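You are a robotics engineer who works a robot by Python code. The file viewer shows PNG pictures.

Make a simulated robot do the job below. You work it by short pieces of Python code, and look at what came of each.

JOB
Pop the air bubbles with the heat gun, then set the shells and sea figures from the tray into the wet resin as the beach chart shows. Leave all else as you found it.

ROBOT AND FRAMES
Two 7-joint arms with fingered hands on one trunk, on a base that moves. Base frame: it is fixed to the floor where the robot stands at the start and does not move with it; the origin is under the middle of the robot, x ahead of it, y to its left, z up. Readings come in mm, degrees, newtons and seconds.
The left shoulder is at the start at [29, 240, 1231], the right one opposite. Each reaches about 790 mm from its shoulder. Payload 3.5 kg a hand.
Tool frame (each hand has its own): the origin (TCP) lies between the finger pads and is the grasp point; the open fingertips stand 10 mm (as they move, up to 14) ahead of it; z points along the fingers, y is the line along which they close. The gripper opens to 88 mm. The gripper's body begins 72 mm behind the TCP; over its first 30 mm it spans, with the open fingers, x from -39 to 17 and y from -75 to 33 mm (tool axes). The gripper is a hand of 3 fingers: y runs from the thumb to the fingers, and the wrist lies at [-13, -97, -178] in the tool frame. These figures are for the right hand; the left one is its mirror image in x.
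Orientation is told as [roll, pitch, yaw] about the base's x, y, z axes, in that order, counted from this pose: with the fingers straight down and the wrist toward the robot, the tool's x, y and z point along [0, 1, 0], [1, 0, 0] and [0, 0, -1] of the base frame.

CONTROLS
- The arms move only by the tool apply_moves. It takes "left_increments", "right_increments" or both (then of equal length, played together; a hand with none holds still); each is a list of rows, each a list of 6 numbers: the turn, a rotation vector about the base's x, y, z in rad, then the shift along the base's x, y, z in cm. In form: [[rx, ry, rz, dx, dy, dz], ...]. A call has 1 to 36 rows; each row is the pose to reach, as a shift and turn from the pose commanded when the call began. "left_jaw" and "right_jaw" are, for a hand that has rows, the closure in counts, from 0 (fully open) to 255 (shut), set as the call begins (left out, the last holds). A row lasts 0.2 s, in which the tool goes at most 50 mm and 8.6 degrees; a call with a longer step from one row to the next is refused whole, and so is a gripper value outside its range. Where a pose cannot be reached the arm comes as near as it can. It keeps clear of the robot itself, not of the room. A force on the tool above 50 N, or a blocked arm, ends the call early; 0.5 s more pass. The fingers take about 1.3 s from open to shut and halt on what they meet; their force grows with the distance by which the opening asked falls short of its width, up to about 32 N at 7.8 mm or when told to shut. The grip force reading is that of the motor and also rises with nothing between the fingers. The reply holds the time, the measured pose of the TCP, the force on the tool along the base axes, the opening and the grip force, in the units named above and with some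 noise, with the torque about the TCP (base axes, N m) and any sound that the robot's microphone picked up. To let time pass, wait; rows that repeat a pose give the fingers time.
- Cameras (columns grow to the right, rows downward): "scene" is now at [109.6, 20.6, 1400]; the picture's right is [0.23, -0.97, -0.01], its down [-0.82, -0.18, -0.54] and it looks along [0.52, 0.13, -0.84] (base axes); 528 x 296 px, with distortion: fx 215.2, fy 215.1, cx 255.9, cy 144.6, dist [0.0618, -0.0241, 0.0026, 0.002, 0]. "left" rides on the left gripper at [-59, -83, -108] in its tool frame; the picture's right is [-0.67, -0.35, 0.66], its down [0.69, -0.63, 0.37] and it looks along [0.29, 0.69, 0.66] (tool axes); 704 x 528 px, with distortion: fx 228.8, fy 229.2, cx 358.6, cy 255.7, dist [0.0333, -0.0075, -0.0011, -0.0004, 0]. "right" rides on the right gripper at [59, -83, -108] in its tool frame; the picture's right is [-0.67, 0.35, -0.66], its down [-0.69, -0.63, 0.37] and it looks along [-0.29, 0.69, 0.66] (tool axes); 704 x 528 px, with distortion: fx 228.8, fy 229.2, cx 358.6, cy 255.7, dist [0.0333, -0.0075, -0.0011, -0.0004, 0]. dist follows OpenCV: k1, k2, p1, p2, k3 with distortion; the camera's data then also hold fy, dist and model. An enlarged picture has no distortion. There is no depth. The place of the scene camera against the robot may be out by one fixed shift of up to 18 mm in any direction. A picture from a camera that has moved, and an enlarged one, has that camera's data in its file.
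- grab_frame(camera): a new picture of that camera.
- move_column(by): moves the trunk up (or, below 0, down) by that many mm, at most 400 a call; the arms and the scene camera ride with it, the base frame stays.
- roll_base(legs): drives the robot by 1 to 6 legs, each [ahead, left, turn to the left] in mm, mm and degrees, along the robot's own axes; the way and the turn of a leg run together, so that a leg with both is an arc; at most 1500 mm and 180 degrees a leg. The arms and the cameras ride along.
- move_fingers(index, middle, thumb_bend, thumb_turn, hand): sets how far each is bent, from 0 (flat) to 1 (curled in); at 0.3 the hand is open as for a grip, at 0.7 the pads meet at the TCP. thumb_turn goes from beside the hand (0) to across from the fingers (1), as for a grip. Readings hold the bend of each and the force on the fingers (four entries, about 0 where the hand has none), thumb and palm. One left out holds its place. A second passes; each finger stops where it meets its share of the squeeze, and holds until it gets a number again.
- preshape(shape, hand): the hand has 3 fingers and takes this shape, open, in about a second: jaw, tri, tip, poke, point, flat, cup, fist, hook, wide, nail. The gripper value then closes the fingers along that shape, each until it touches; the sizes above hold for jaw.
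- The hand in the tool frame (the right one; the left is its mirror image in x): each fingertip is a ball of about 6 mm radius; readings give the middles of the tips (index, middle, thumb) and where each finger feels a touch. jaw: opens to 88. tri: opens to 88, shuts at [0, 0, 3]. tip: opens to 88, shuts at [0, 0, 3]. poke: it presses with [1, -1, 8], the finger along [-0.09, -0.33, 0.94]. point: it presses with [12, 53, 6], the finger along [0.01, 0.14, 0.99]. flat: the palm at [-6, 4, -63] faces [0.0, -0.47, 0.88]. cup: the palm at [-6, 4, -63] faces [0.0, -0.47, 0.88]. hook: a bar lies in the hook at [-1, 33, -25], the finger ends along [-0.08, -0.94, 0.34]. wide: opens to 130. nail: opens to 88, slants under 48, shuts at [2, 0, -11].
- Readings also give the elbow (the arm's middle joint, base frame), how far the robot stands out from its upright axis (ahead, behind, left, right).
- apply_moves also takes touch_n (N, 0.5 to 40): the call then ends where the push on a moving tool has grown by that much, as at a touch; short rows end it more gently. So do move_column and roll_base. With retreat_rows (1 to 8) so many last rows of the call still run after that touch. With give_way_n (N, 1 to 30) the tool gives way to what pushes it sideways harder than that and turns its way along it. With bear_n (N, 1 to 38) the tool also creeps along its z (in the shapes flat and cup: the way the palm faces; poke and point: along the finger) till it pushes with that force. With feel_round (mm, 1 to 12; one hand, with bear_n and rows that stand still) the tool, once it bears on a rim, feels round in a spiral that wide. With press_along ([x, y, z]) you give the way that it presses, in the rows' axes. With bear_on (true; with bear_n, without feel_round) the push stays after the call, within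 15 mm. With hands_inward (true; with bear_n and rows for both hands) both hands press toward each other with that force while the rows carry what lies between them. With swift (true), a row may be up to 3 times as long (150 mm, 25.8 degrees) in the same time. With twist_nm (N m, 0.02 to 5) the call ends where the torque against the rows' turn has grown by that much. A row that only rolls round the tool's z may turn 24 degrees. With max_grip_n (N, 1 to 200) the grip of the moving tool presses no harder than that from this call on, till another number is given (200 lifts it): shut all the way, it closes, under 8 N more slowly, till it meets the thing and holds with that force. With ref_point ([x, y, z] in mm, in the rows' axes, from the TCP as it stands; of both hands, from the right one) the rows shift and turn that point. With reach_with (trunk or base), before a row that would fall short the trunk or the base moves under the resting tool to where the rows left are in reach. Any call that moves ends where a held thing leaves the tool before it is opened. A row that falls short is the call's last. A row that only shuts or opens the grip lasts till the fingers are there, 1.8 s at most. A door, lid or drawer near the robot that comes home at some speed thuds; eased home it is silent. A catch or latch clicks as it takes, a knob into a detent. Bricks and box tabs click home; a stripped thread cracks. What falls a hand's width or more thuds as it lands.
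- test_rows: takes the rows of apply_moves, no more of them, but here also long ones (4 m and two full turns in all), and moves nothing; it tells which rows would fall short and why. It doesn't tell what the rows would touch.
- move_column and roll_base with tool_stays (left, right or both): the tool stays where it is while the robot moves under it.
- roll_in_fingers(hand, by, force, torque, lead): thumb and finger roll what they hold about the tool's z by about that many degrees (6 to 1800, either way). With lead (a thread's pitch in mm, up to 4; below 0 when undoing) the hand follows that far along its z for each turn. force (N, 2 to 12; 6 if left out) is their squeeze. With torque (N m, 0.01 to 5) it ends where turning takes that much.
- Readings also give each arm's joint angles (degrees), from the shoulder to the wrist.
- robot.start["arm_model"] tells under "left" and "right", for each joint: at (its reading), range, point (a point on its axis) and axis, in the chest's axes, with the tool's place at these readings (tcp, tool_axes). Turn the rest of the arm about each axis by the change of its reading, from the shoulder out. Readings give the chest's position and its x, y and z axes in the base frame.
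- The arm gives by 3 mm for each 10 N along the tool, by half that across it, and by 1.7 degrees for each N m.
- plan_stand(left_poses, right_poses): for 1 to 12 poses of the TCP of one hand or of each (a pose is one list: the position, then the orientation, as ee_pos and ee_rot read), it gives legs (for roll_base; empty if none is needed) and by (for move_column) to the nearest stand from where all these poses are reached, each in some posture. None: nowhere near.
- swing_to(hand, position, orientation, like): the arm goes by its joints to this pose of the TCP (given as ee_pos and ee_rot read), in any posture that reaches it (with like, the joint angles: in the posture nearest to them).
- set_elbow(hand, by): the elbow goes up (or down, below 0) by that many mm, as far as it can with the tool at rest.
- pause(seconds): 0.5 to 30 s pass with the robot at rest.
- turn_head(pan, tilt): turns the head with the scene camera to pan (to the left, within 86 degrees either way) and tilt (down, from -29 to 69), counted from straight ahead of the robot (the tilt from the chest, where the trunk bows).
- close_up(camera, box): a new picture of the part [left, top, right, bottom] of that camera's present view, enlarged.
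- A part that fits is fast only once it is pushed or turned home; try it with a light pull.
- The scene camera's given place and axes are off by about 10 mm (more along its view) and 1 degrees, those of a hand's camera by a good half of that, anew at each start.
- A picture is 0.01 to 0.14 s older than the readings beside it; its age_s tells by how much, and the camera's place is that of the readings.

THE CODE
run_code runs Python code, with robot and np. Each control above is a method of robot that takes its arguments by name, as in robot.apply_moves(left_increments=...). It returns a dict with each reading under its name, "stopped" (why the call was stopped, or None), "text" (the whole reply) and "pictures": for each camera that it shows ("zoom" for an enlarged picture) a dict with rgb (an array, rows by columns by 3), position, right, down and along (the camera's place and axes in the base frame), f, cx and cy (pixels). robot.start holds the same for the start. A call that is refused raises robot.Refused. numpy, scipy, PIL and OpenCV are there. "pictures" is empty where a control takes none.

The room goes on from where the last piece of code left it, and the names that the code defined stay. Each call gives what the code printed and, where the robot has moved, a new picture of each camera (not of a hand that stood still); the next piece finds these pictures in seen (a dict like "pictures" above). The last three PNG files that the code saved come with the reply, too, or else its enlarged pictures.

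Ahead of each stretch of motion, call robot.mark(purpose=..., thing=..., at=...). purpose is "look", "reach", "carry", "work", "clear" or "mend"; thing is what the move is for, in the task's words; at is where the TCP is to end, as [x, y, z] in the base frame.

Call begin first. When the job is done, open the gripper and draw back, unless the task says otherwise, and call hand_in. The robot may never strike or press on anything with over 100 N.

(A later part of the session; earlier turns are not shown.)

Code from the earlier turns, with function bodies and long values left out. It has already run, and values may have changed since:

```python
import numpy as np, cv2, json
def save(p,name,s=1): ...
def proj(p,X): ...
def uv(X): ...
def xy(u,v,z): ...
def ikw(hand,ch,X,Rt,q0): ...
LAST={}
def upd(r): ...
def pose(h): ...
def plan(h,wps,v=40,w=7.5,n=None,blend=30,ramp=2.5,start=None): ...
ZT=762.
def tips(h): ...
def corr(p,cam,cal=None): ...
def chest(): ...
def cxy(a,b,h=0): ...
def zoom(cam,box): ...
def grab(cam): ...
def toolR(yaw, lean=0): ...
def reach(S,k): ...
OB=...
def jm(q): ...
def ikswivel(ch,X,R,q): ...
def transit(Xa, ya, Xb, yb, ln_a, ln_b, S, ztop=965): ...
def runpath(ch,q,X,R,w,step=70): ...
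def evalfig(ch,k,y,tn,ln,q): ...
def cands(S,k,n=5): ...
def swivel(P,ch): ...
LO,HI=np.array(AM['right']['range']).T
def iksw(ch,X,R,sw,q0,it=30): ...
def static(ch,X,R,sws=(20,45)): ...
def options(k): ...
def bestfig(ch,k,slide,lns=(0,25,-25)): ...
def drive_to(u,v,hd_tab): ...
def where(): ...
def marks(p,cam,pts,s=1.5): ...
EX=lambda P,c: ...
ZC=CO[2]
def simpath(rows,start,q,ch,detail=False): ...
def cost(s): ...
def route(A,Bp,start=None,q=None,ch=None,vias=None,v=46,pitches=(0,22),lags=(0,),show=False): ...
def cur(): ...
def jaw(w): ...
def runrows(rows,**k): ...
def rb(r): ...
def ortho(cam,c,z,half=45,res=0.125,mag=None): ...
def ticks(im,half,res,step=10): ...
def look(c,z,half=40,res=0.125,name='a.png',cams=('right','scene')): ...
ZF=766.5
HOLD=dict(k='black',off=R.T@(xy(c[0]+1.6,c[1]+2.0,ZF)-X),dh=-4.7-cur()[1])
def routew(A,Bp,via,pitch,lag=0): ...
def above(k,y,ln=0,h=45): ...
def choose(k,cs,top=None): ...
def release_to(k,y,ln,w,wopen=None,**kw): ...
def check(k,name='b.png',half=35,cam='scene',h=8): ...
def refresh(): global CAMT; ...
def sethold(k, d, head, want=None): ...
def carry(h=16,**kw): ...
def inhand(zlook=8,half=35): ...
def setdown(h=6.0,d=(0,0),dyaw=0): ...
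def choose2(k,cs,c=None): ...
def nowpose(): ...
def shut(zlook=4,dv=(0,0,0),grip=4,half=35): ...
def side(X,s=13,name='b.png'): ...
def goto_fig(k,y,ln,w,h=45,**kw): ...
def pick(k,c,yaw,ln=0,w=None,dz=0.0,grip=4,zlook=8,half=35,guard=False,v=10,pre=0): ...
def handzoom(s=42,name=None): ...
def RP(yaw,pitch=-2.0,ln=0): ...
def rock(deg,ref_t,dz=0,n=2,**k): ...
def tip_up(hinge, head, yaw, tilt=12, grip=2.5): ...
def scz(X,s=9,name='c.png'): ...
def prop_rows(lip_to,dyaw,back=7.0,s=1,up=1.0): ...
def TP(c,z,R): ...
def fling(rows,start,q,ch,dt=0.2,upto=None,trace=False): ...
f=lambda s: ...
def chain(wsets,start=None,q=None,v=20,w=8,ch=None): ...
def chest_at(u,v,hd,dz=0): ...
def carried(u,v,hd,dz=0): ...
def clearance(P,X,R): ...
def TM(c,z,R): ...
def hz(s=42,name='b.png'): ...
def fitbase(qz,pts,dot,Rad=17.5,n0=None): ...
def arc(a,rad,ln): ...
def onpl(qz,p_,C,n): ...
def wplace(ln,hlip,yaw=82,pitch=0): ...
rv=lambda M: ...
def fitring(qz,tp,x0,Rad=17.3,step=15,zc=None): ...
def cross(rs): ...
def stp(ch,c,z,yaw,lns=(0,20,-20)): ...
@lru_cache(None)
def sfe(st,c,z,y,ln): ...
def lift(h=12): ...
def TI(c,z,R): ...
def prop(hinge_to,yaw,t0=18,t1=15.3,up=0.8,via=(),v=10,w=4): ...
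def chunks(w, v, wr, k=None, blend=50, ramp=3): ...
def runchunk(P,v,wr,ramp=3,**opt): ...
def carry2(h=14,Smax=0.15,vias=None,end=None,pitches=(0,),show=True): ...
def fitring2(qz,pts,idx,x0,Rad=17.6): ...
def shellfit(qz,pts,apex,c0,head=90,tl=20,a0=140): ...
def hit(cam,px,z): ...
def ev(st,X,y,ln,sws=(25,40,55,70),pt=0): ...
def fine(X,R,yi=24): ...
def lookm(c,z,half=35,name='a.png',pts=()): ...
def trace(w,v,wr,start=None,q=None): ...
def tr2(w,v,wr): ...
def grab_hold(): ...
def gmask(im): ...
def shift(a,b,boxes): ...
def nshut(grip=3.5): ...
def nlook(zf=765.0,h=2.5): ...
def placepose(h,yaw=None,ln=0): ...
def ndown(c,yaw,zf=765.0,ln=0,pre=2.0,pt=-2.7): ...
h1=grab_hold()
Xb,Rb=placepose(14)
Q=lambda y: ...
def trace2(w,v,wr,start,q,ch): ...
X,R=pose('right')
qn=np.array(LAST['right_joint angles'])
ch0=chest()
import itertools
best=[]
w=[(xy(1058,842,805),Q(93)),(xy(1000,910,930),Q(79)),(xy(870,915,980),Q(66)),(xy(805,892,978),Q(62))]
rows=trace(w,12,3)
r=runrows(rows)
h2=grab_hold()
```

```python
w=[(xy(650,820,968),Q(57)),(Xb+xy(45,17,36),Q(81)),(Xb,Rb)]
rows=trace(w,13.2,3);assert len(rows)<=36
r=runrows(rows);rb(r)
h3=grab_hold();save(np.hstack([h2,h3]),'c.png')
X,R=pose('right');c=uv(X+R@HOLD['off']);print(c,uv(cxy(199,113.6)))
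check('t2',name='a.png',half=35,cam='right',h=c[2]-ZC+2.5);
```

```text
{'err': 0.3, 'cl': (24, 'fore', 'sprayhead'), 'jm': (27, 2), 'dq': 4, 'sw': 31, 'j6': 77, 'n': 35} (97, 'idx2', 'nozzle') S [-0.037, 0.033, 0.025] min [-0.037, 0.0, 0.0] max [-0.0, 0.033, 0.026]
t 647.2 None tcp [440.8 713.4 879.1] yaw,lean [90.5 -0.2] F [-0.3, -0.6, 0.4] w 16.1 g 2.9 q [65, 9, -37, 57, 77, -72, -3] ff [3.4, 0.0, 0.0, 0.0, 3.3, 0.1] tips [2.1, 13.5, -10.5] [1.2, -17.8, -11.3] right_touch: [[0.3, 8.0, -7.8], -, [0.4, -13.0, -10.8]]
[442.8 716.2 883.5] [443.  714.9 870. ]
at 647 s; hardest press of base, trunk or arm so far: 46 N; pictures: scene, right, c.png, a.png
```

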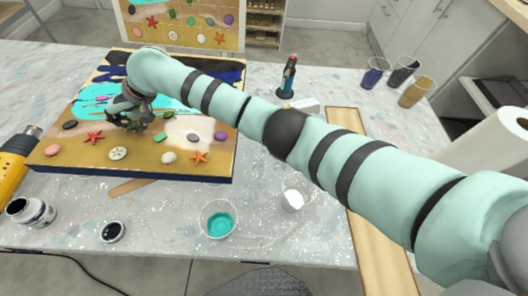

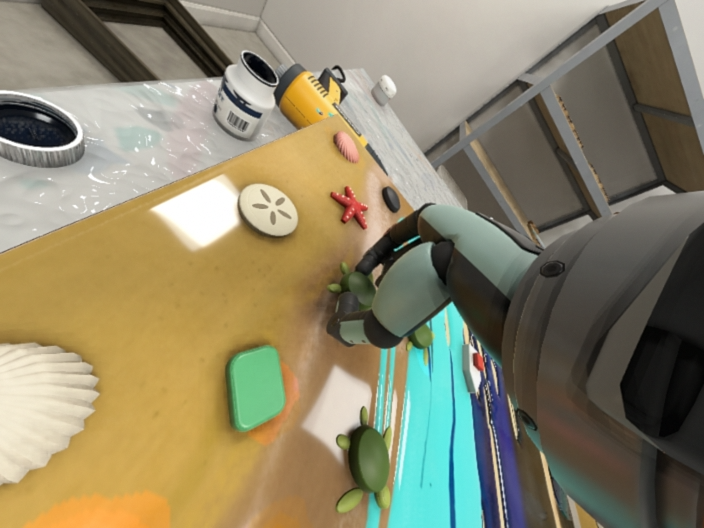

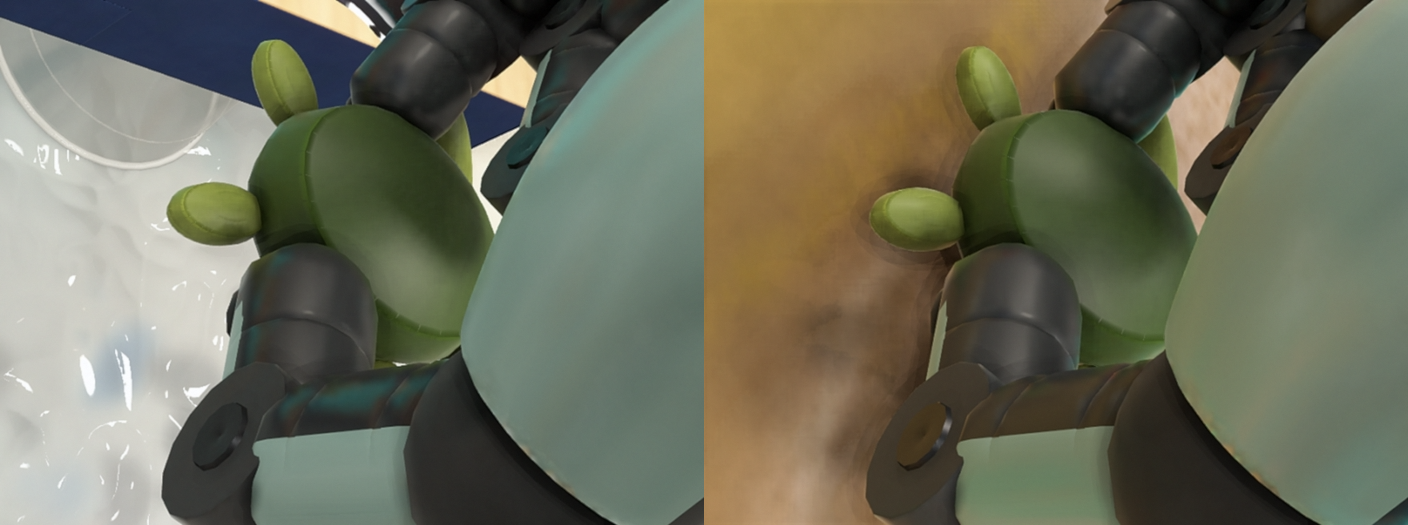

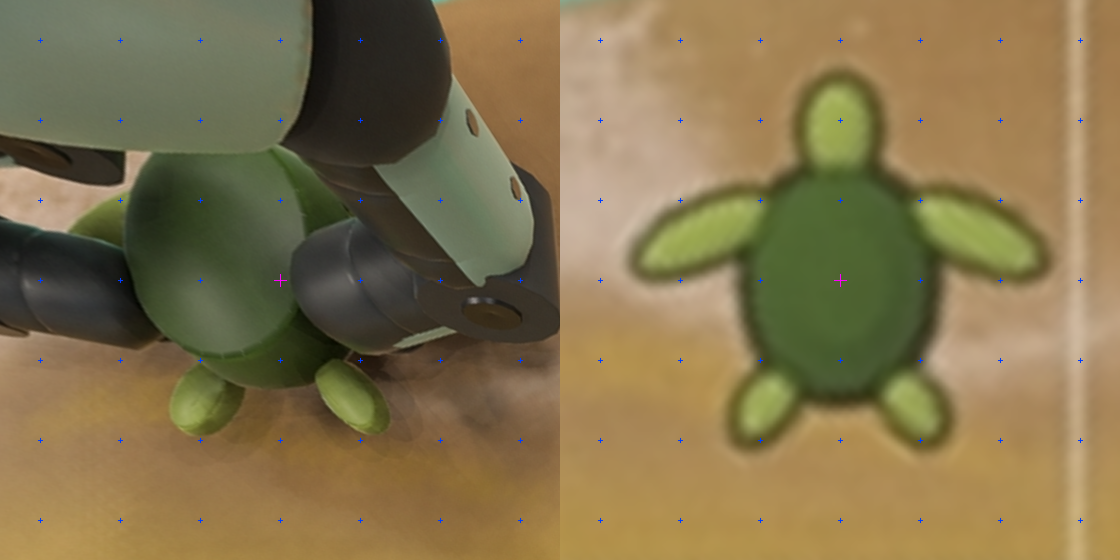

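```python
setdown(4.6,d=(0.3,-0.3))
r=upd(robot.apply_moves(right_increments=[[0.]*6],right_jaw=jaw(32)));rb(r)
side(pose('right')[0]+[0,0,12],s=22)
OB0=list(OB)
for st in[(620,235,30),(648,235,30),(648,235,22),(680,235,29),(700,235,35),(770,230,27.4)]:
    print(st)
    for y,ln in((-102,0),(-102,-5),(-102,-10),(-95,0),(-95,-5),(-88,0),(-88,-5)):
        print('  yb',y,ln,ev(st,xy(1034.8,711.9,ZF-5),y,ln),' place',ev(st,cxy(328.6,248.4,0),y+83,ln))
```

```text
t 648.1 None tcp [440.8 710.7 870.1] yaw,lean [90.4  0.3] F [-0.2, 0.0, 0.8] w 16.1 g 3.2 q [64, 9, -37, 58, 75, -71, -3] ff [3.4, 0.0, 0.0, 0.1, 3.2, 0.1] tips [2.1, 13.5, -10.5] [1.2, -17.8, -11.3] right_touch: [[0.0, 9.2, -7.6], -, [0.8, -12.6, -10.5]]
bottom at [442.9 713.4   4.5]
t 649.3 None tcp [440.6 710.4 870.4] yaw,lean [90.4  0.3] F [0.5, 0.4, -0.3] w 31.4 g 0.1 q [64, 9, -37, 58, 75, -71, -3] ff [0.0, 0.0, 0.0, 0.0, 0.0, 0.1] tips [0.4, 22.6, -10.4] [0.4, -22.7, -10.9]
(620, 235, 30)
  yb -102 0 (9, 40, 9, 'fore', 'sprayh', 14, 7)  place (41, 25, 41, 'uppe', 'cup', 37, 6)
  yb -102 -5 (13, 40, 13, 'fore', 'spray', 16, 7)  place (37, 40, 37, 'fore', 'sprayh', 41, 6)
  yb -102 -10 (15, 40, 16, 'fore', 'spray', 17, 7)  place (27, 40, 27, 'uppe', 'cup', 47, 6)
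  yb -95 0 (14, 55, 15, 'fore', 'spray', 13, 7)  place (36, 40, 36, 'fore', 'sprayh', 42, 6)
  yb -95 -5 (16, 40, 16, 'cam', 'spray', 27, 7)  place (32, 40, 32, 'uppe', 'cup', 47, 6)
  yb -88 0 (8, 55, 8, 'cam', 'spray', 24, 7)  place (33, 40, 34, 'fore', 'sprayh', 47, 6)
  yb -88 -5 (7, 25, 7, 'cam', 'spray', 38, 4)  place (26, 40, 27, 'uppe', 'cup', 47, 4)
(648, 235, 30)
  yb -102 0 (9, 40, 9, 'fore', 'sprayh', 5, 7)  place (43, 25, 43, 'uppe', 'cup', 38, 6)
  yb -102 -5 (12, 40, 13, 'fore', 'spray', 8, 7)  place (31, 40, 31, 'fore', 'sprayh', 42, 6)
  yb -102 -10 (16, 40, 16, 'fore', 'spray', 10, 7)  place (29, 40, 29, 'fore', 'sprayh', 47, 6)
  yb -95 0 (14, 40, 15, 'fore', 'spray', 17, 7)  place (33, 25, 33, 'uppe', 'cup', 40, 2)
  yb -95 -5 (16, 40, 16, 'cam', 'spray', 19, 7)  place (28, 40, 28, 'fore', 'sprayh', 47, 6)
  yb -88 0 (8, 70, 8, 'cam', 'spray', 7, 7)  place (27, 40, 28, 'fore', 'sprayh', 48, 6)
  yb -88 -5 (7, 25, 7, 'cam', 'spray', 36, 4)  place (24, 40, 25, 'fore', 'sprayh', 51, 4)
(648, 235, 22)
  yb -102 0 (9, 25, 9, 'fore', 'sprayh', 16, 7)  place (61, 25, 61, 'uppe', 'cup', 33, 2)
  yb -102 -5 (12, 25, 13, 'fore', 'spray', 19, 7)  place (47, 40, 47, 'fore', 'sprayh', 42, 2)
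  yb -102 -10 (15, 25, 16, 'fore', 'spray', 20, 7)  place (43, 40, 43, 'fore', 'sprayh', 44, 2)
  yb -95 0 (14, 40, 15, 'fore', 'spray', 13, 7)  place (50, 25, 51, 'uppe', 'cup', 34, 2)
  yb -95 -5 (16, 40, 16, 'cam', 'spray', 15, 7)  place (43, 40, 43, 'fore', 'sprayh', 44, 2)
  yb -88 0 (8, 55, 8, 'cam', 'spray', 12, 7)  place (43, 25, 43, 'uppe', 'cup', 35, 2)
  yb -88 -5 (7, 25, 7, 'cam', 'spray', 39, 6)  place (38, 40, 38, 'fore', 'sprayh', 45, 2)
(680, 235, 29)
  yb -102 0 (9, 25, 9, 'fore', 'sprayh', 10, 7)  place (50, 25, 51, 'uppe', 'cup', 36, 2)
  yb -102 -5 (12, 25, 13, 'fore', 'spray', 13, 7)  place (37, 25, 37, 'uppe', 'cup', 37, 2)
  yb -102 -10 (15, 25, 16, 'fore', 'spray', 16, 7)  place (26, 40, 26, 'fore', 'sprayh', 47, 2)
  yb -95 0 (14, 25, 15, 'fore', 'spray', 20, 6)  place (40, 25, 41, 'uppe', 'cup', 37, 2)
  yb -95 -5 (16, 25, 16, 'cam', 'spray', 25, 7)  place (28, 25, 29, 'uppe', 'cup', 38, 2)
  yb -88 0 (8, 55, 8, 'cam', 'spray', 6, 7)  place (32, 25, 33, 'uppe', 'cup', 38, 2)
  yb -88 -5 (7, 25, 7, 'cam', 'spray', 34, 4)  place (22, 70, 23, 'fore', 'sprayh', 54, 7)
(700, 235, 35)
  yb -102 0 (9, 25, 9, 'fore', 'sprayh', 7, 7)  place (43, 25, 43, 'uppe', 'cup', 36, 6)
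  yb -102 -5 (12, 25, 13, 'fore', 'spray', 12, 7)  place (29, 25, 29, 'uppe', 'cup', 40, 2)
  yb -102 -10 (15, 25, 16, 'fore', 'spray', 15, 7)  place (17, 25, 17, 'uppe', 'cup', 40, 2)
  yb -95 0 (14, 25, 15, 'fore', 'spray', 19, 6)  place (33, 25, 33, 'uppe', 'cup', 40, 2)
  yb -95 -5 (16, 25, 16, 'cam', 'spray', 24, 7)  place (21, 25, 21, 'uppe', 'cup', 41, 2)
  yb -88 0 (8, 25, 8, 'cam', 'spray', 27, 6)  place (25, 25, 25, 'uppe', 'cup', 40, 2)
  yb -88 -5 (7, 25, 7, 'cam', 'spray', 31, 4)  place (14, 70, 15, 'fore', 'sprayh', 50, 7)
(770, 230, 27.4)
  yb -102 0 (-123, 25, 15, 'fore', 'sprayh', 1, 6)  place (71, 70, 71, 'fore', 'sprayh', 37, 4)
  yb -102 -5 (-74, 25, 16, 'fore', 'spray', 1, 6)  place (57, 70, 58, 'fore', 'sprayh', 42, 2)
  yb -102 -10 (-61, 25, 17, 'fore', 'spray', 1, 7)  place (55, 25, 56, 'fore', 'sprayh', 28, 2)
  yb -95 0 (-48, 25, 16, 'fore', 'spray', 1, 6)  place (61, 70, 61, 'fore', 'sprayh', 42, 2)
  yb -95 -5 (-25, 25, 16, 'cam', 'spray', 1, 7)  place (56, 25, 56, 'fore', 'sprayh', 28, 2)
  yb -88 0 (4, 25, 8, 'cam', 'spray', 2, 7)  place (56, 25, 59, 'fore', 'sprayh', 28, 2)
  yb -88 -5 (6, 25, 7, 'cam', 'spray', 8, 7)  place (48, 25, 49, 'fore', 'sprayh', 30, 2)
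at 649 s; hardest press of base, trunk or arm so far: 46 N; pictures: scene, right, b.png
```

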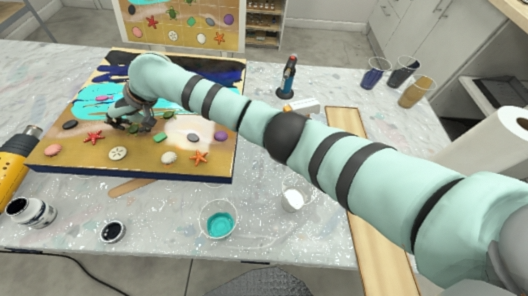

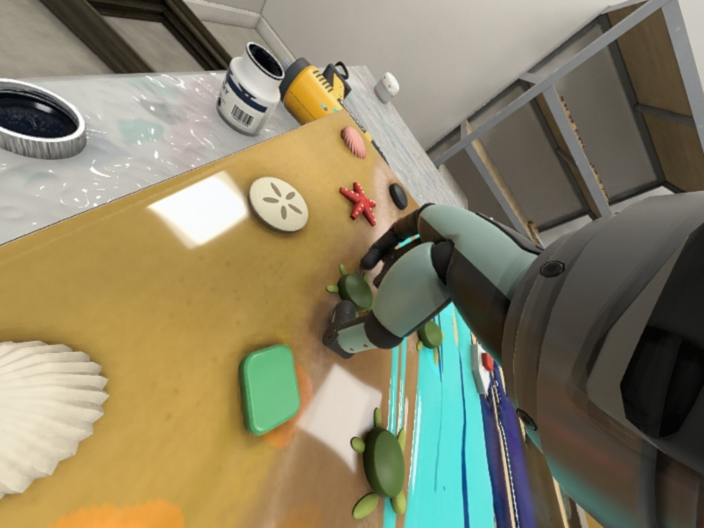

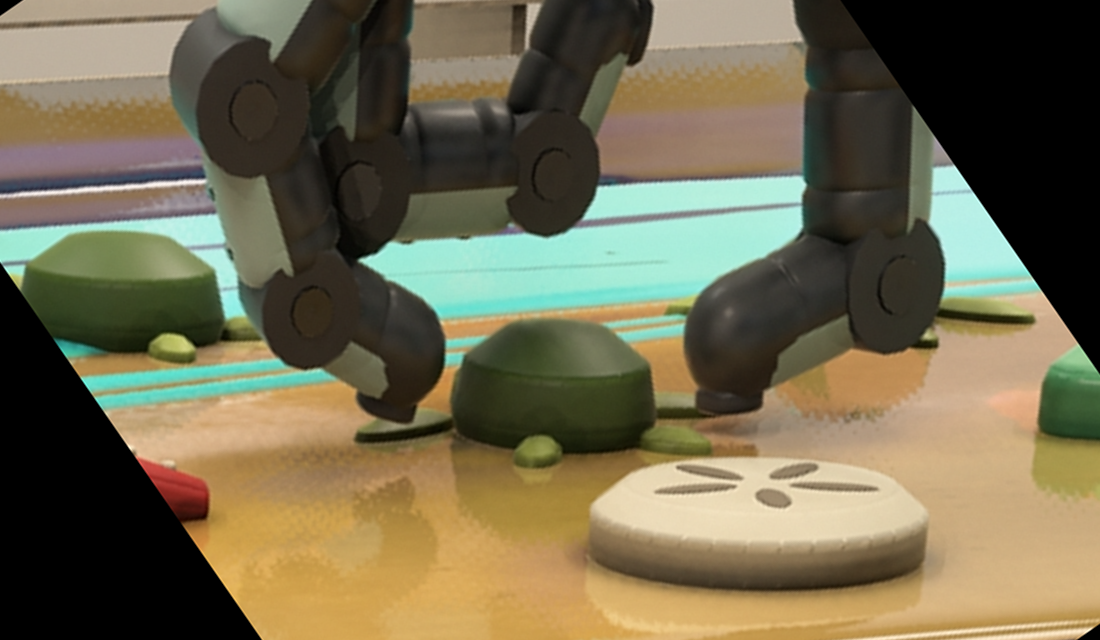

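```python
for st in[(580,235,30),(610,235,30),(640,235,30),(610,235,22),(580,235,22),(640,235,22)]:
    ch=chest_at(*st);print(st,'yb',ev(st,xy(1049,710,ZF-5),-95,0),ev(st,xy(1064,708,ZF-5),-98,0),'pl',ev(st,cxy(328.6,248.4,0),-15,0))
    for y in(0,20,45):
        o=[]
        for vv in(375,480,600):
            for sw in(50,80):
                q,e,P=iksw(ch,xy(1067,vv,ZT+2),toolR(y),sw,[20,20,10,100,40,-90,0]);E=ch[1].T@(P[3]-ch[0])
                o.append('%d/%d: e%d q2=%d jm%d cl%d E(%d,%d)'%(vv,sw,e,q[1],jm(q)[0],clearance(P,xy(1067,vv,ZT+2),toolR(y))[0],E[0],E[1]))
        print('   y',y,' | '.join(o[:2]+o[4:]))
print(LO,HI)
```

```text
(580, 235, 30) yb (26, 70, 26, 'fore', 'spray', 19, 7) (38, 55, 38, 'fore', 'spray', 28, 7) pl (39, 40, 39, 'uppe', 'cup', 39, 6)
   y 0 375/50: e0 q2=-15 jm7 cl109 E(-120,-173) | 375/80: e0 q2=-8 jm7 cl109 E(-210,-179) | 600/50: e0 q2=10 jm33 cl35 E(-118,-309) | 600/80: e0 q2=26 jm16 cl35 E(-184,-363)
   y 20 375/50: e0 q2=-9 jm13 cl110 E(-133,-204) | 375/80: e0 q2=-2 jm8 cl110 E(-217,-212) | 600/50: e0 q2=15 jm35 cl22 E(-113,-336) | 600/80: e0 q2=29 jm18 cl22 E(-174,-382)
   y 45 375/50: e0 q2=-1 jm21 cl110 E(-143,-243) | 375/80: e0 q2=5 jm9 cl110 E(-218,-255) | 600/50: e0 q2=23 jm37 cl12 E(-98,-374) | 600/80: e0 q2=36 jm22 cl12 E(-152,-413)
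(610, 235, 30) yb (26, 55, 26, 'fore', 'spray', 20, 7) (38, 40, 38, 'fore', 'spray', 31, 7) pl (40, 40, 40, 'fore', 'sprayh', 39, 6)
   y 0 375/50: e0 q2=-21 jm1 cl109 E(-105,-147) | 375/80: e0 q2=-13 jm6 cl109 E(-202,-153) | 600/50: e0 q2=7 jm30 cl35 E(-121,-293) | 600/80: e0 q2=24 jm16 cl35 E(-187,-355)
   y 20 375/50: e0 q2=-14 jm8 cl110 E(-122,-178) | 375/80: e0 q2=-7 jm7 cl110 E(-212,-186) | 600/50: e0 q2=12 jm34 cl22 E(-115,-318) | 600/80: e0 q2=28 jm17 cl22 E(-179,-372)
   y 45 375/50: e0 q2=-6 jm16 cl110 E(-134,-216) | 375/80: e0 q2=0 jm8 cl110 E(-217,-230) | 600/50: e0 q2=20 jm37 cl12 E(-102,-357) | 600/80: e0 q2=34 jm21 cl12 E(-159,-403)
(640, 235, 30) yb (26, 40, 26, 'fore', 'spray', 24, 7) (37, 40, 38, 'fore', 'spray', 23, 7) pl (35, 25, 36, 'uppe', 'cup', 40, 2)
   y 0 375/50: e39 q2=-22 jm1 cl109 E(-106,-141) | 375/80: e0 q2=-19 jm3 cl109 E(-191,-127) | 600/50: e0 q2=5 jm28 cl35 E(-124,-278) | 600/80: e0 q2=24 jm15 cl35 E(-189,-349)
   y 20 375/50: e0 q2=-19 jm3 cl110 E(-107,-152) | 375/80: e0 q2=-12 jm7 cl110 E(-204,-161) | 600/50: e0 q2=9 jm32 cl22 E(-118,-303) | 600/80: e0 q2=26 jm17 cl22 E(-182,-365)
   y 45 375/50: e0 q2=-12 jm10 cl110 E(-124,-190) | 375/80: e0 q2=-3 jm8 cl110 E(-214,-206) | 600/50: e0 q2=16 jm36 cl12 E(-106,-341) | 600/80: e0 q2=32 jm20 cl12 E(-164,-395)
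(610, 235, 22) yb (26, 55, 26, 'fore', 'spray', 16, 7) (38, 40, 38, 'fore', 'spray', 27, 7) pl (54, 40, 54, 'fore', 'sprayh', 45, 6)
   y 0 375/50: e0 q2=-17 jm5 cl109 E(-112,-163) | 375/80: e0 q2=-6 jm7 cl109 E(-211,-192) | 600/50: e0 q2=16 jm32 cl35 E(-103,-333) | 600/80: e0 q2=35 jm22 cl35 E(-152,-407)
   y 20 375/50: e0 q2=-10 jm12 cl110 E(-125,-197) | 375/80: e0 q2=0 jm8 cl110 E(-216,-227) | 600/50: e0 q2=19 jm38 cl22 E(-93,-354) | 600/80: e0 q2=37 jm23 cl22 E(-142,-419)
   y 45 375/50: e0 q2=-2 jm20 cl110 E(-132,-239) | 375/80: e0 q2=8 jm10 cl110 E(-214,-272) | 600/50: e0 q2=26 jm41 cl12 E(-73,-387) | 600/80: e0 q2=43 jm27 cl12 E(-117,-443)
(580, 235, 22) yb (26, 70, 26, 'fore', 'spray', 16, 7) (38, 40, 38, 'fore', 'spray', 34, 7) pl (52, 40, 52, 'uppe', 'cup', 45, 6)
   y 0 375/50: e0 q2=-11 jm11 cl109 E(-123,-191) | 375/80: e0 q2=-1 jm8 cl109 E(-215,-217) | 600/50: e0 q2=18 jm37 cl35 E(-98,-346) | 600/80: e0 q2=36 jm22 cl35 E(-149,-411)
   y 20 375/50: e0 q2=-5 jm17 cl110 E(-132,-225) | 375/80: e0 q2=4 jm9 cl110 E(-216,-250) | 600/50: e0 q2=22 jm39 cl22 E(-88,-368) | 600/80: e0 q2=39 jm24 cl22 E(-137,-425)
   y 45 375/50: e0 q2=2 jm25 cl110 E(-136,-266) | 375/80: e0 q2=13 jm11 cl110 E(-211,-294) | 600/50: e0 q2=29 jm42 cl12 E(-67,-401) | 600/80: e0 q2=44 jm28 cl12 E(-110,-450)
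(640, 235, 22) yb (26, 40, 26, 'fore', 'spray', 19, 7) (37, 40, 38, 'fore', 'spray', 19, 7) pl (52, 25, 53, 'uppe', 'cup', 34, 2)
   y 0 375/50: e9 q2=-22 jm1 cl109 E(-105,-141) | 375/80: e0 q2=-10 jm6 cl109 E(-206,-166) | 600/50: e0 q2=14 jm28 cl35 E(-108,-323) | 600/80: e0 q2=35 jm21 cl35 E(-153,-405)
   y 20 375/50: e0 q2=-16 jm6 cl110 E(-115,-169) | 375/80: e0 q2=-3 jm7 cl110 E(-213,-202) | 600/50: e0 q2=17 jm34 cl22 E(-98,-342) | 600/80: e0 q2=37 jm23 cl22 E(-144,-415)
   y 45 375/50: e0 q2=-7 jm15 cl110 E(-127,-212) | 375/80: e0 q2=4 jm9 cl110 E(-215,-249) | 600/50: e0 q2=24 jm40 cl12 E(-78,-375) | 600/80: e0 q2=42 jm27 cl12 E(-122,-438)
[ -66.  -23. -147.    2. -164. -164. -172.] [170. 147. 147. 144. 164. 164. 172.]
at 649 s; hardest press of base, trunk or arm so far: 46 N; pictures: none, as the robot has not moved
```

```python
X,R=pose('right')
robot.mark(purpose='clear',thing='turtle',at=[float(x) for x in xy(540,770,965)])
rows=plan('right',[(X+[0,0,32],R),(xy(480,735,945),toolR(72)),(xy(540,770,965),toolR(50))],v=26,w=8,blend=25,ramp=2);s=simpath(rows,(X,R),np.array(LAST['right_joint angles']),chest());print(f(s))
assert s['cl'][0]>15
r=runrows(rows);rb(r)
X,R=pose('right');ch0=chest();Xc=ch0[1].T@(X-ch0[0]);Rc=ch0[1].T@R;qn=np.array(LAST['right_joint angles']);cls=[]
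for t in np.linspace(0,1,7):
    c_=chest_at(770-t*180,230+4*t,27.4-4.4*t);Xs=c_[0]+c_[1]@Xc;Rs=c_[1]@Rc
    q,e,P=ikw('right',c_,Xs,Rs,qn);cl=clearance(P,Xs,Rs);cls.append(cl[0]);print(uv(Xs),round(cl[0]),cl[1:],uv(c_[0]+c_[1]@ch0[1].T@(np.array(LAST['left_ee_pos'])-ch0[0])))
```

```text
{'err': 0.2, 'cl': (48, 'fore', 'sprayhead'), 'jm': (32, 2), 'dq': 12, 'sw': 49, 'j6': 72, 'n': 8}
t 651.4 None tcp [540.3 769.5 965.1] yaw,lean [49.8 -0.3] F [-0.4, -0.7, 0.1] w 31.3 g 0.0 q [62, 25, -35, 87, 67, -98, 58] ff [0.0, 0.1, 0.0, 0.0, 0.0, 0.0] tips [0.4, 22.6, -10.4] [0.4, -22.7, -10.9]
[540.9 769.1 965.1] 48 ('fore', 'sprayhead') [189.5 227.6 858.7]
[517.9 772.6 965.1] 45 ('fore', 'sprayhead') [159.6 235.7 858.7]
[494.8 776.1 965.1] 42 ('upper', 'sprayhead') [129.7 243.8 858.7]
[471.8 779.5 965.1] 42 ('upper', 'sprayhead') [ 99.9 251.9 858.7]
[448.8 782.7 965.1] 47 ('upper', 'sprayhead') [ 70.2 259.9 858.7]
[425.9 785.9 965.1] 57 ('upper', 'sprayhead') [ 40.6 268.  858.7]
[403.  789.  965.1] 70 ('upper', 'sprayhead') [ 11.1 276.1 858.7]
at 651 s; hardest press of base, trunk or arm so far: 46 N; pictures: scene, right
```

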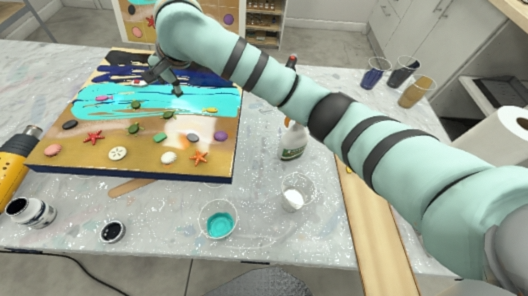

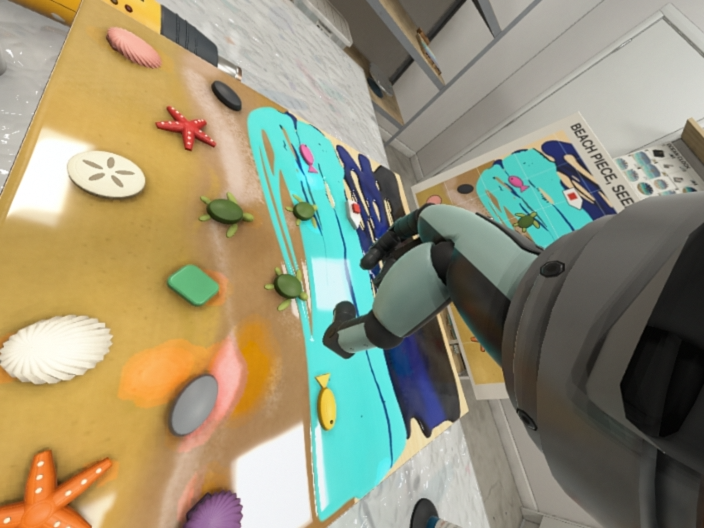

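```python
robot.mark(purpose='reach',thing='yellow fish',at=[float(x) for x in xy(1049,709,ZF-5)])
r=upd(robot.roll_base(legs=drive_to(592,235,23.5)));rb(r);print(where())
g=corr(grab('scene'),'scene');U=proj(g,xy(900,740,880))[0];s=48;p=zoom('scene',[U[0]-s*1.78,U[1]-s,U[0]+s*1.78,U[1]+s]);q=corr(p,'scene');im=cv2.resize(p['rgb'],None,fx=2,fy=2,interpolation=cv2.INTER_CUBIC)
for n,a,b_,rr in OB[:3]:
    for P_ in(a,b_):
        u=proj(q,P_)[0]*2+.5;rad=rr*np.linalg.norm(proj(q,P_+np.array(q['right']))[0]*2+.5-u);cv2.circle(im,(int(u[0]),int(u[1])),int(rad),(255,0,0),1)
save(im,'b.png')
look((1034.8,711.9),ZF+5,half=40,cams=('scene',));check('t2',name='c.png',half=35,cam='right',h=2);
```

```text
t 653.3 None tcp [397.4 788.8 966. ] yaw,lean [46.4 -0. ] F [0.1, 0.6, 0.1] w 31.3 g 0.0 q [62, 24, -35, 87, 67, -98, 58] ff [0.0, 0.0, 0.0, 0.0, 0.0, 0.0] tips [0.4, 22.6, -10.4] [0.4, -22.7, -10.9]
(array([598., 230.]), 23.5)
at 653 s; hardest press of base, trunk or arm so far: 46 N; pictures: scene, right, left, b.png, a.png, c.png
```

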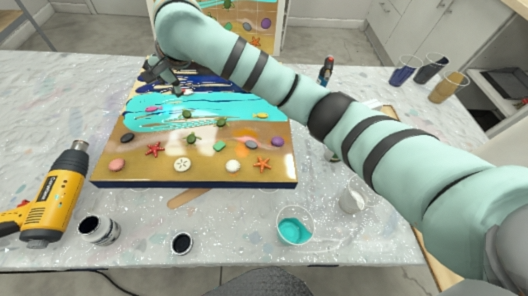

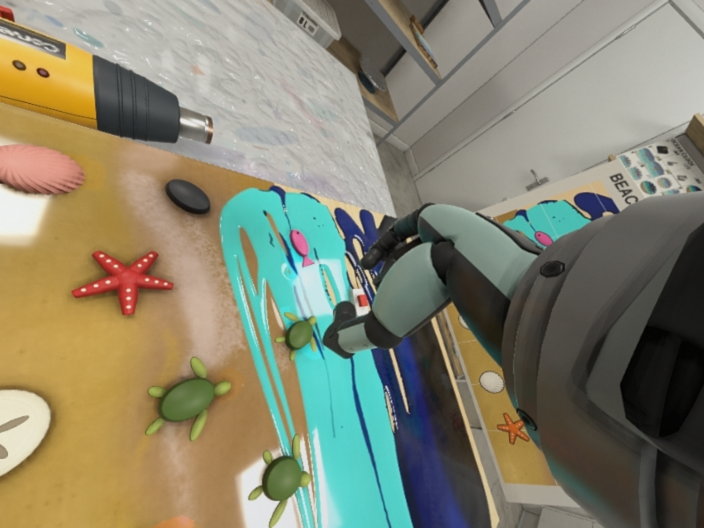

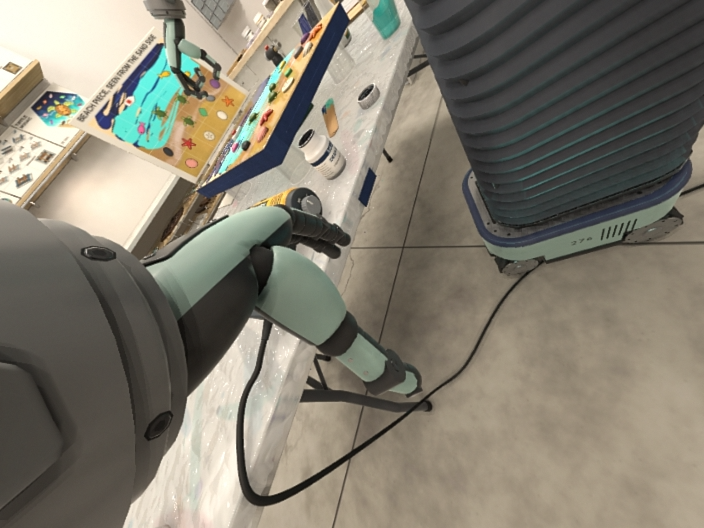

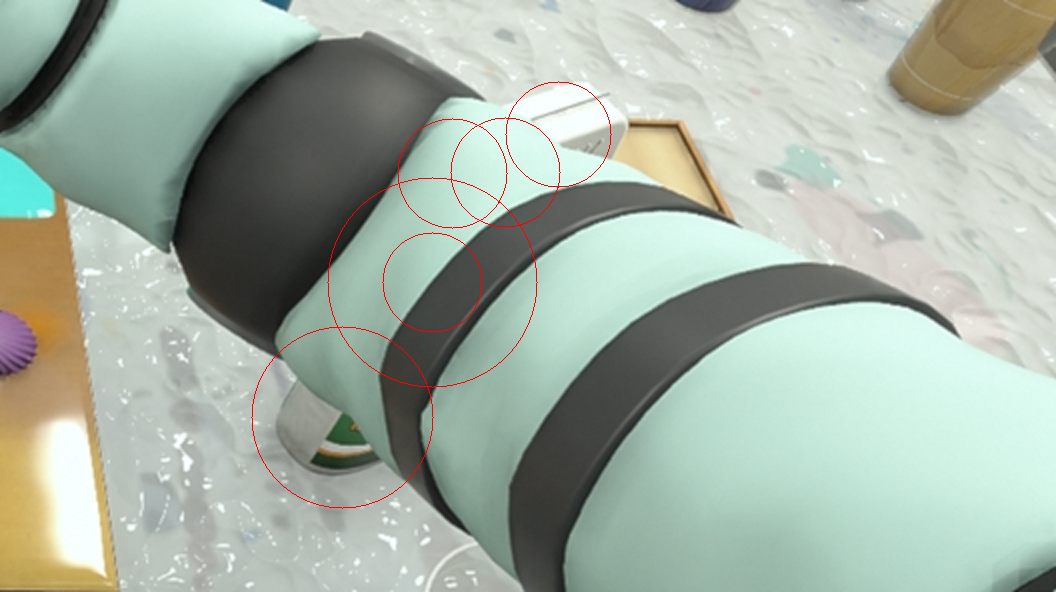

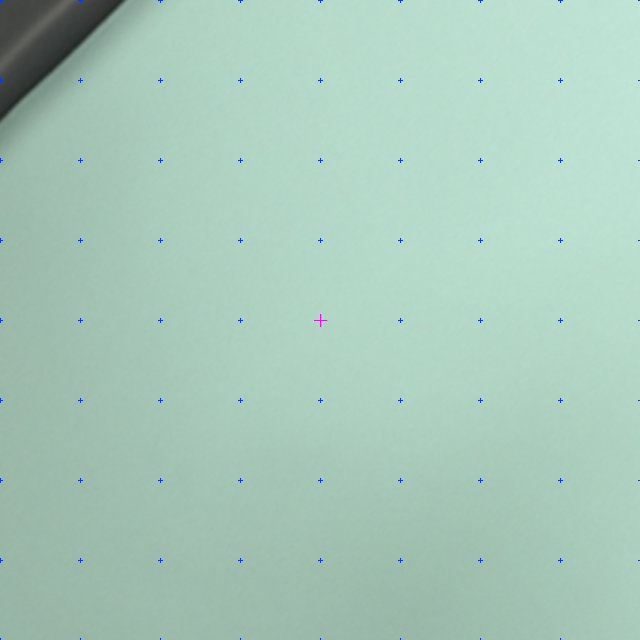

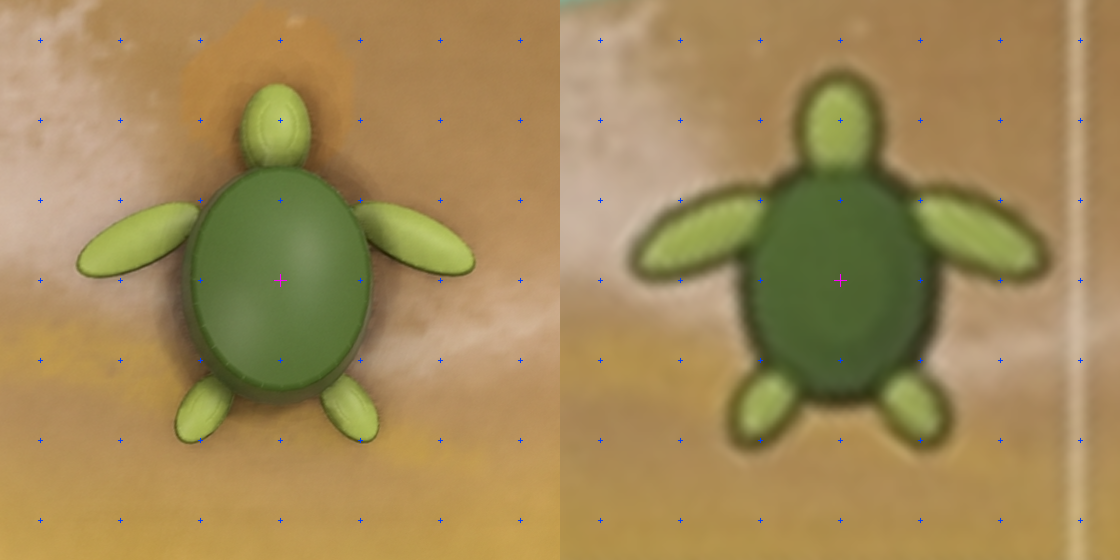

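```python
OB[0]=('sprayhead',xy(820,731,966),xy(878,759,965),22);OB[1]=('spray',xy(853,748,770),xy(853,748,860),43)
X,R=pose('right');qn=np.array(LAST['right_joint angles']);Q=lambda y:RP(y,-2.7)
Xh=xy(1050,708.5,766+7.2+17)-Q(-96)@np.array([1.0,-.6,-11.3]);print(uv(Xh))
cand=[]
for vv,zt,y1,y2,y3 in itertools.product((850,890),(1000,1025),(10,-10),(-35,-55),(-70,-85)):
    w=[(xy(620,(vv+790)/2+10,zt-10),toolR((46+y1)/2)),(xy(850,vv,zt),toolR(y1)),(xy(1050,vv-40,zt-55),toolR(y2)),(xy(1095,725,850),Q(y3)),(Xh+xy(32,0,6),Q(-93))]
    rows=plan('right',w,v=46,w=8.2,blend=50,ramp=2);s=simpath(rows,(X,R),qn,chest());cand.append((cost(s),(vv,zt,y1,y2,y3),s,rows))
cand.sort(key=lambda t:t[0])
for c_ in cand[:5]:print(round(c_[0]),c_[1],f(c_[2]),c_[2]['q'].round())
for dz in(0,-17):
    q,e,P=ikw('right',chest(),Xh+[0,0,dz],Q(-96),cand[0][2]['q']);print(e,clearance(P,Xh+[0,0,dz],Q(-96)),jm(q),q.round(),swivel(P,chest()))
print(robot.test_rows(right_increments=cand[0][3])['text'][:200])
```

```text
[1051.   707.4  778.9]
23 (850, 1025, -10, -35, -70) {'err': 0.0, 'cl': (36, 'upper', 'sprayhead'), 'jm': (30, 4), 'dq': 8, 'sw': 51, 'j6': 100, 'n': 23} [  -8.   40.   23.   96.   48. -127.  140.]
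24 (850, 1025, 10, -35, -70) {'err': 0.0, 'cl': (36, 'upper', 'sprayhead'), 'jm': (32, 7), 'dq': 8, 'sw': 52, 'j6': 100, 'n': 24} [  -8.   41.   22.   96.   48. -126.  140.]
25 (890, 1025, 10, -35, -70) {'err': 0.0, 'cl': (37, 'upper', 'sprayhead'), 'jm': (28, 7), 'dq': 10, 'sw': 57, 'j6': 97, 'n': 24} [  -9.   44.   19.   96.   52. -126.  144.]
26 (890, 1025, -10, -35, -70) {'err': 0.3, 'cl': (37, 'upper', 'sprayhead'), 'jm': (28, 7), 'dq': 10, 'sw': 57, 'j6': 100, 'n': 24} [  -9.   44.   19.   96.   52. -126.  144.]
28 (850, 1025, -10, -35, -85) {'err': 0.3, 'cl': (36, 'upper', 'sprayhead'), 'jm': (27, 7), 'dq': 9, 'sw': 58, 'j6': 100, 'n': 24} [ -10.   45.   18.   96.   53. -126.  145.]
0.011490443605114763 (np.float64(14.645579639038871), 'fore', 'sprayhead') (np.float64(25.383970744905298), 7) [  -4.   35.   22.   97.   48. -135.  147.] 44.17189281126096
0.022751216748167002 (np.float64(18.775691231721808), 'fore', 'sprayhead') (np.float64(25.880891152936357), 7) [  -4.   36.   19.   95.   45. -130.  146.] 46.12915519724431
every row is in reach
right fingertips at the last pose, as now bent (base frame): [[939.0, -917.0, 796.0], [927.0, -892.0, 824.0], [931.0, -873.0, 795.0]]
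at 653 s; hardest press of base, trunk or arm so far: 46 N; pictures: scene
```

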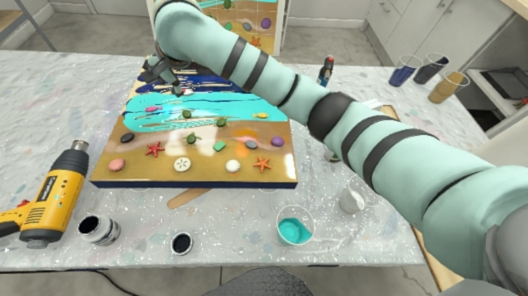

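```python
r=runrows(cand[0][3],right_jaw=jaw(48));rb(r)
T=tips('right');print([uv(t) for t in T],uv((T[0]+T[2])/2))
lookm((1036,712),767.5,pts=[(T[i],(255,0,0)) for i in(0,2)]+[(np.r_[T[i][:2],767.5],(0,160,0)) for i in(0,2)])
def gap(name='b.png'):
    X,R=pose('right');g=corr(grab('scene'),'scene');U=proj(g,xy(925,735,950))[0];s=40;p=zoom('scene',[U[0]-s*1.78,U[1]-s,U[0]+s*1.78,U[1]+s]);q=corr(p,'scene');im=cv2.resize(p['rgb'],None,fx=2,fy=2,interpolation=cv2.INTER_CUBIC)
    P=ikw('right',chest(),X,R,np.array(LAST['right_joint angles']))[2];print(clearance(P,X,R),uv(P[5]))
    for P_,rr in((OB[0][1],22),(OB[0][2],22),(P[5],50)):
        u=proj(q,P_)[0]*2+.5;rad=rr*np.linalg.norm(proj(q,P_+np.array(q['right']))[0]*2+.5-u);cv2.circle(im,(int(u[0]),int(u[1])),int(rad),(255,0,0),1)
    save(im,name)
gap()
```

```text
t 658.3 None tcp [1086.2  707.   785.5] yaw,lean [-93.1  -0.2] F [-0.7, -0.2, -0.8] w 48.8 g 0.1 q [-7, 38, 25, 96, 45, -127, 138] ff [0.0, 0.0, 0.0, 0.0, 0.0, 0.1] tips [0.2, 30.3, -10.4] [0.3, -30.1, -11.6]
[array([1115.9,  705.6,  797.5]), array([1080.4,  699.5,  824.8]), array([1055.6,  708.9,  795.5])] [1085.7  707.2  796.5]
(np.float64(45.92156832881868), 'fore', 'sprayhead') [979.5 699.4 957.9]
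at 658 s; hardest press of base, trunk or arm so far: 46 N; pictures: scene, right, a.png, b.png
```

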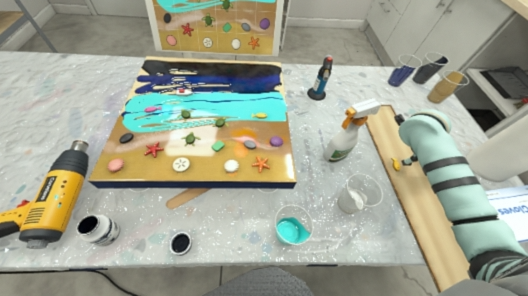

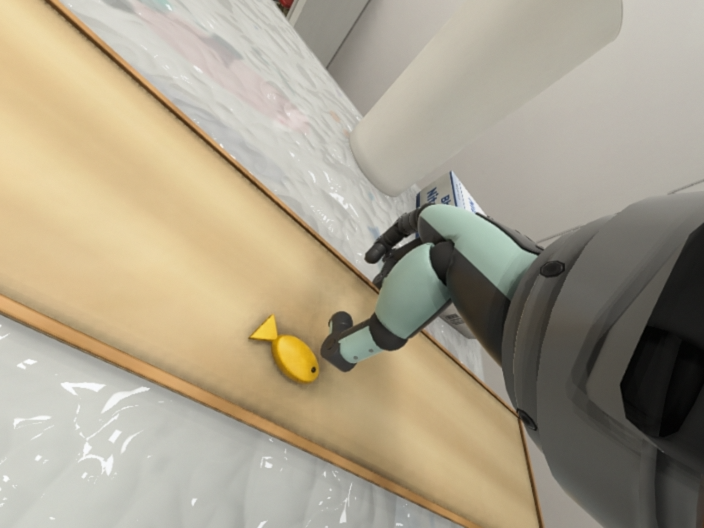

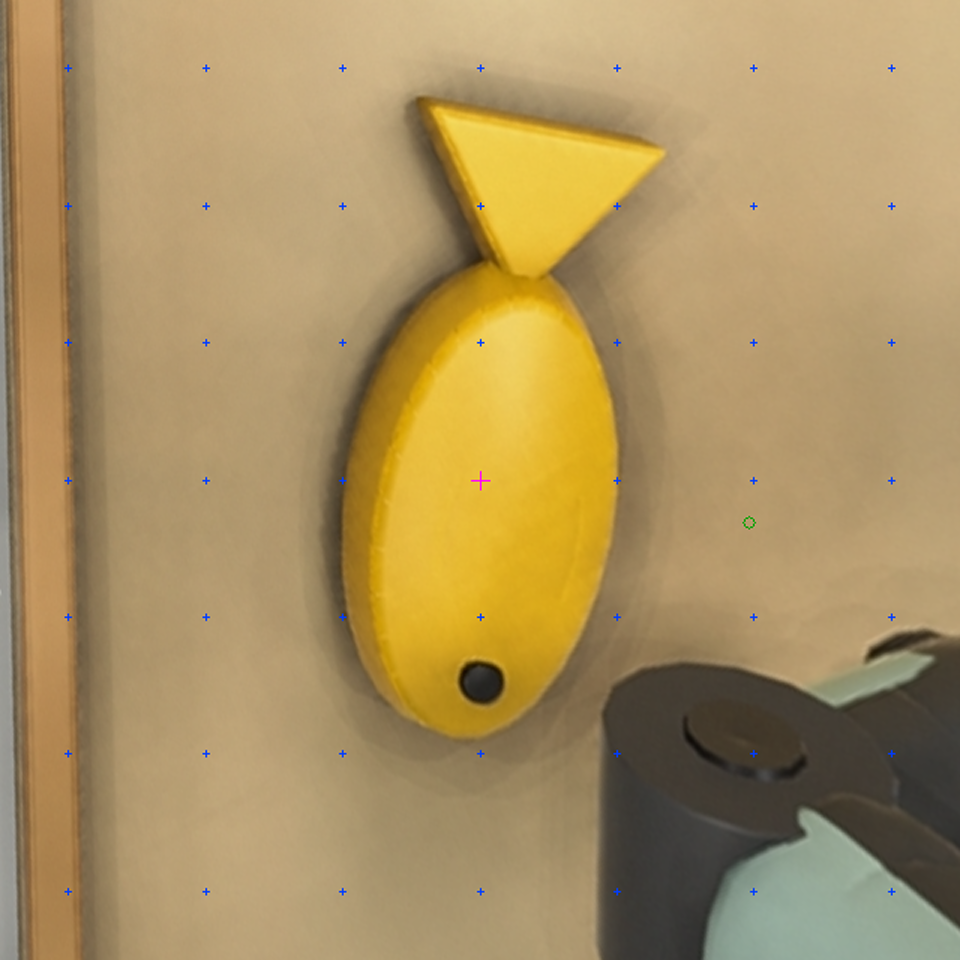

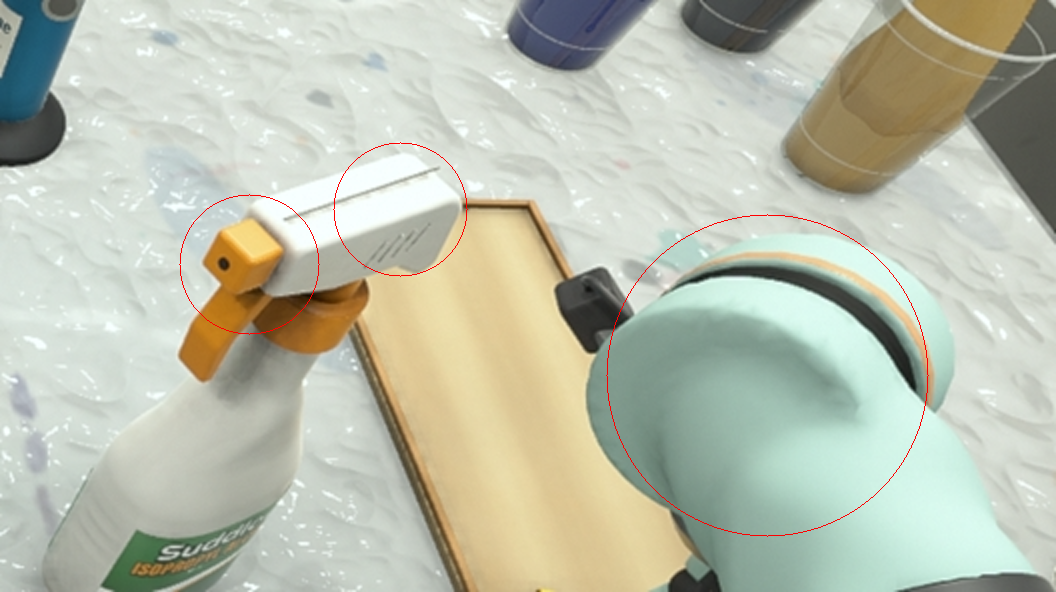

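```python
X,R=pose('right');TH=np.array([0.3,-30.1,-11.6]);R1=Q(-95)
X1=xy(1017.3,716,766+7.2+16)-R1@TH;X2=xy(1017.3,716,766+7.2+0.8)-R1@TH
rows=plan('right',[(X1,R1),(X2,R1)],v=8,w=4,blend=5,ramp=2);print(f(simpath(rows,(X,R),np.array(LAST['right_joint angles']),chest())),uv(X2))
r=runrows(rows);rb(r)
T=tips('right');print([uv(t) for t in T])
lookm((1036,712),767.5,pts=[(T[i],(255,0,0)) for i in(0,2)]);gap()
```

```text
{'err': 0.1, 'cl': (11, 'fore', 'sprayhead'), 'jm': (29, 7), 'dq': 2, 'sw': 42, 'j6': 127, 'n': 9} [1047.8  713.   763.8]
t 660.3 None tcp [1048.1  713.5  763.2] yaw,lean [-94.9  -0. ] F [-1.0, 0.3, 1.7] w 48.8 g 0.1 q [-3, 34, 21, 95, 43, -131, 143] ff [0.0, 0.0, 0.1, 0.0, 1.6, 0.1] tips [0.2, 30.3, -10.4] [0.3, -30.1, -11.6] right_touch: [-, -, [-3.0, -27.0, -4.0]]
[array([1077.8,  711.2,  775. ]), array([1042.3,  706.3,  802.6]), array([1017.6,  716.4,  773.4])]
(np.float64(13.845510305672846), 'fore', 'sprayhead') [942.2 709.9 936.2]
at 660 s; hardest press of base, trunk or arm so far: 46 N; pictures: scene, right, a.png, b.png
```

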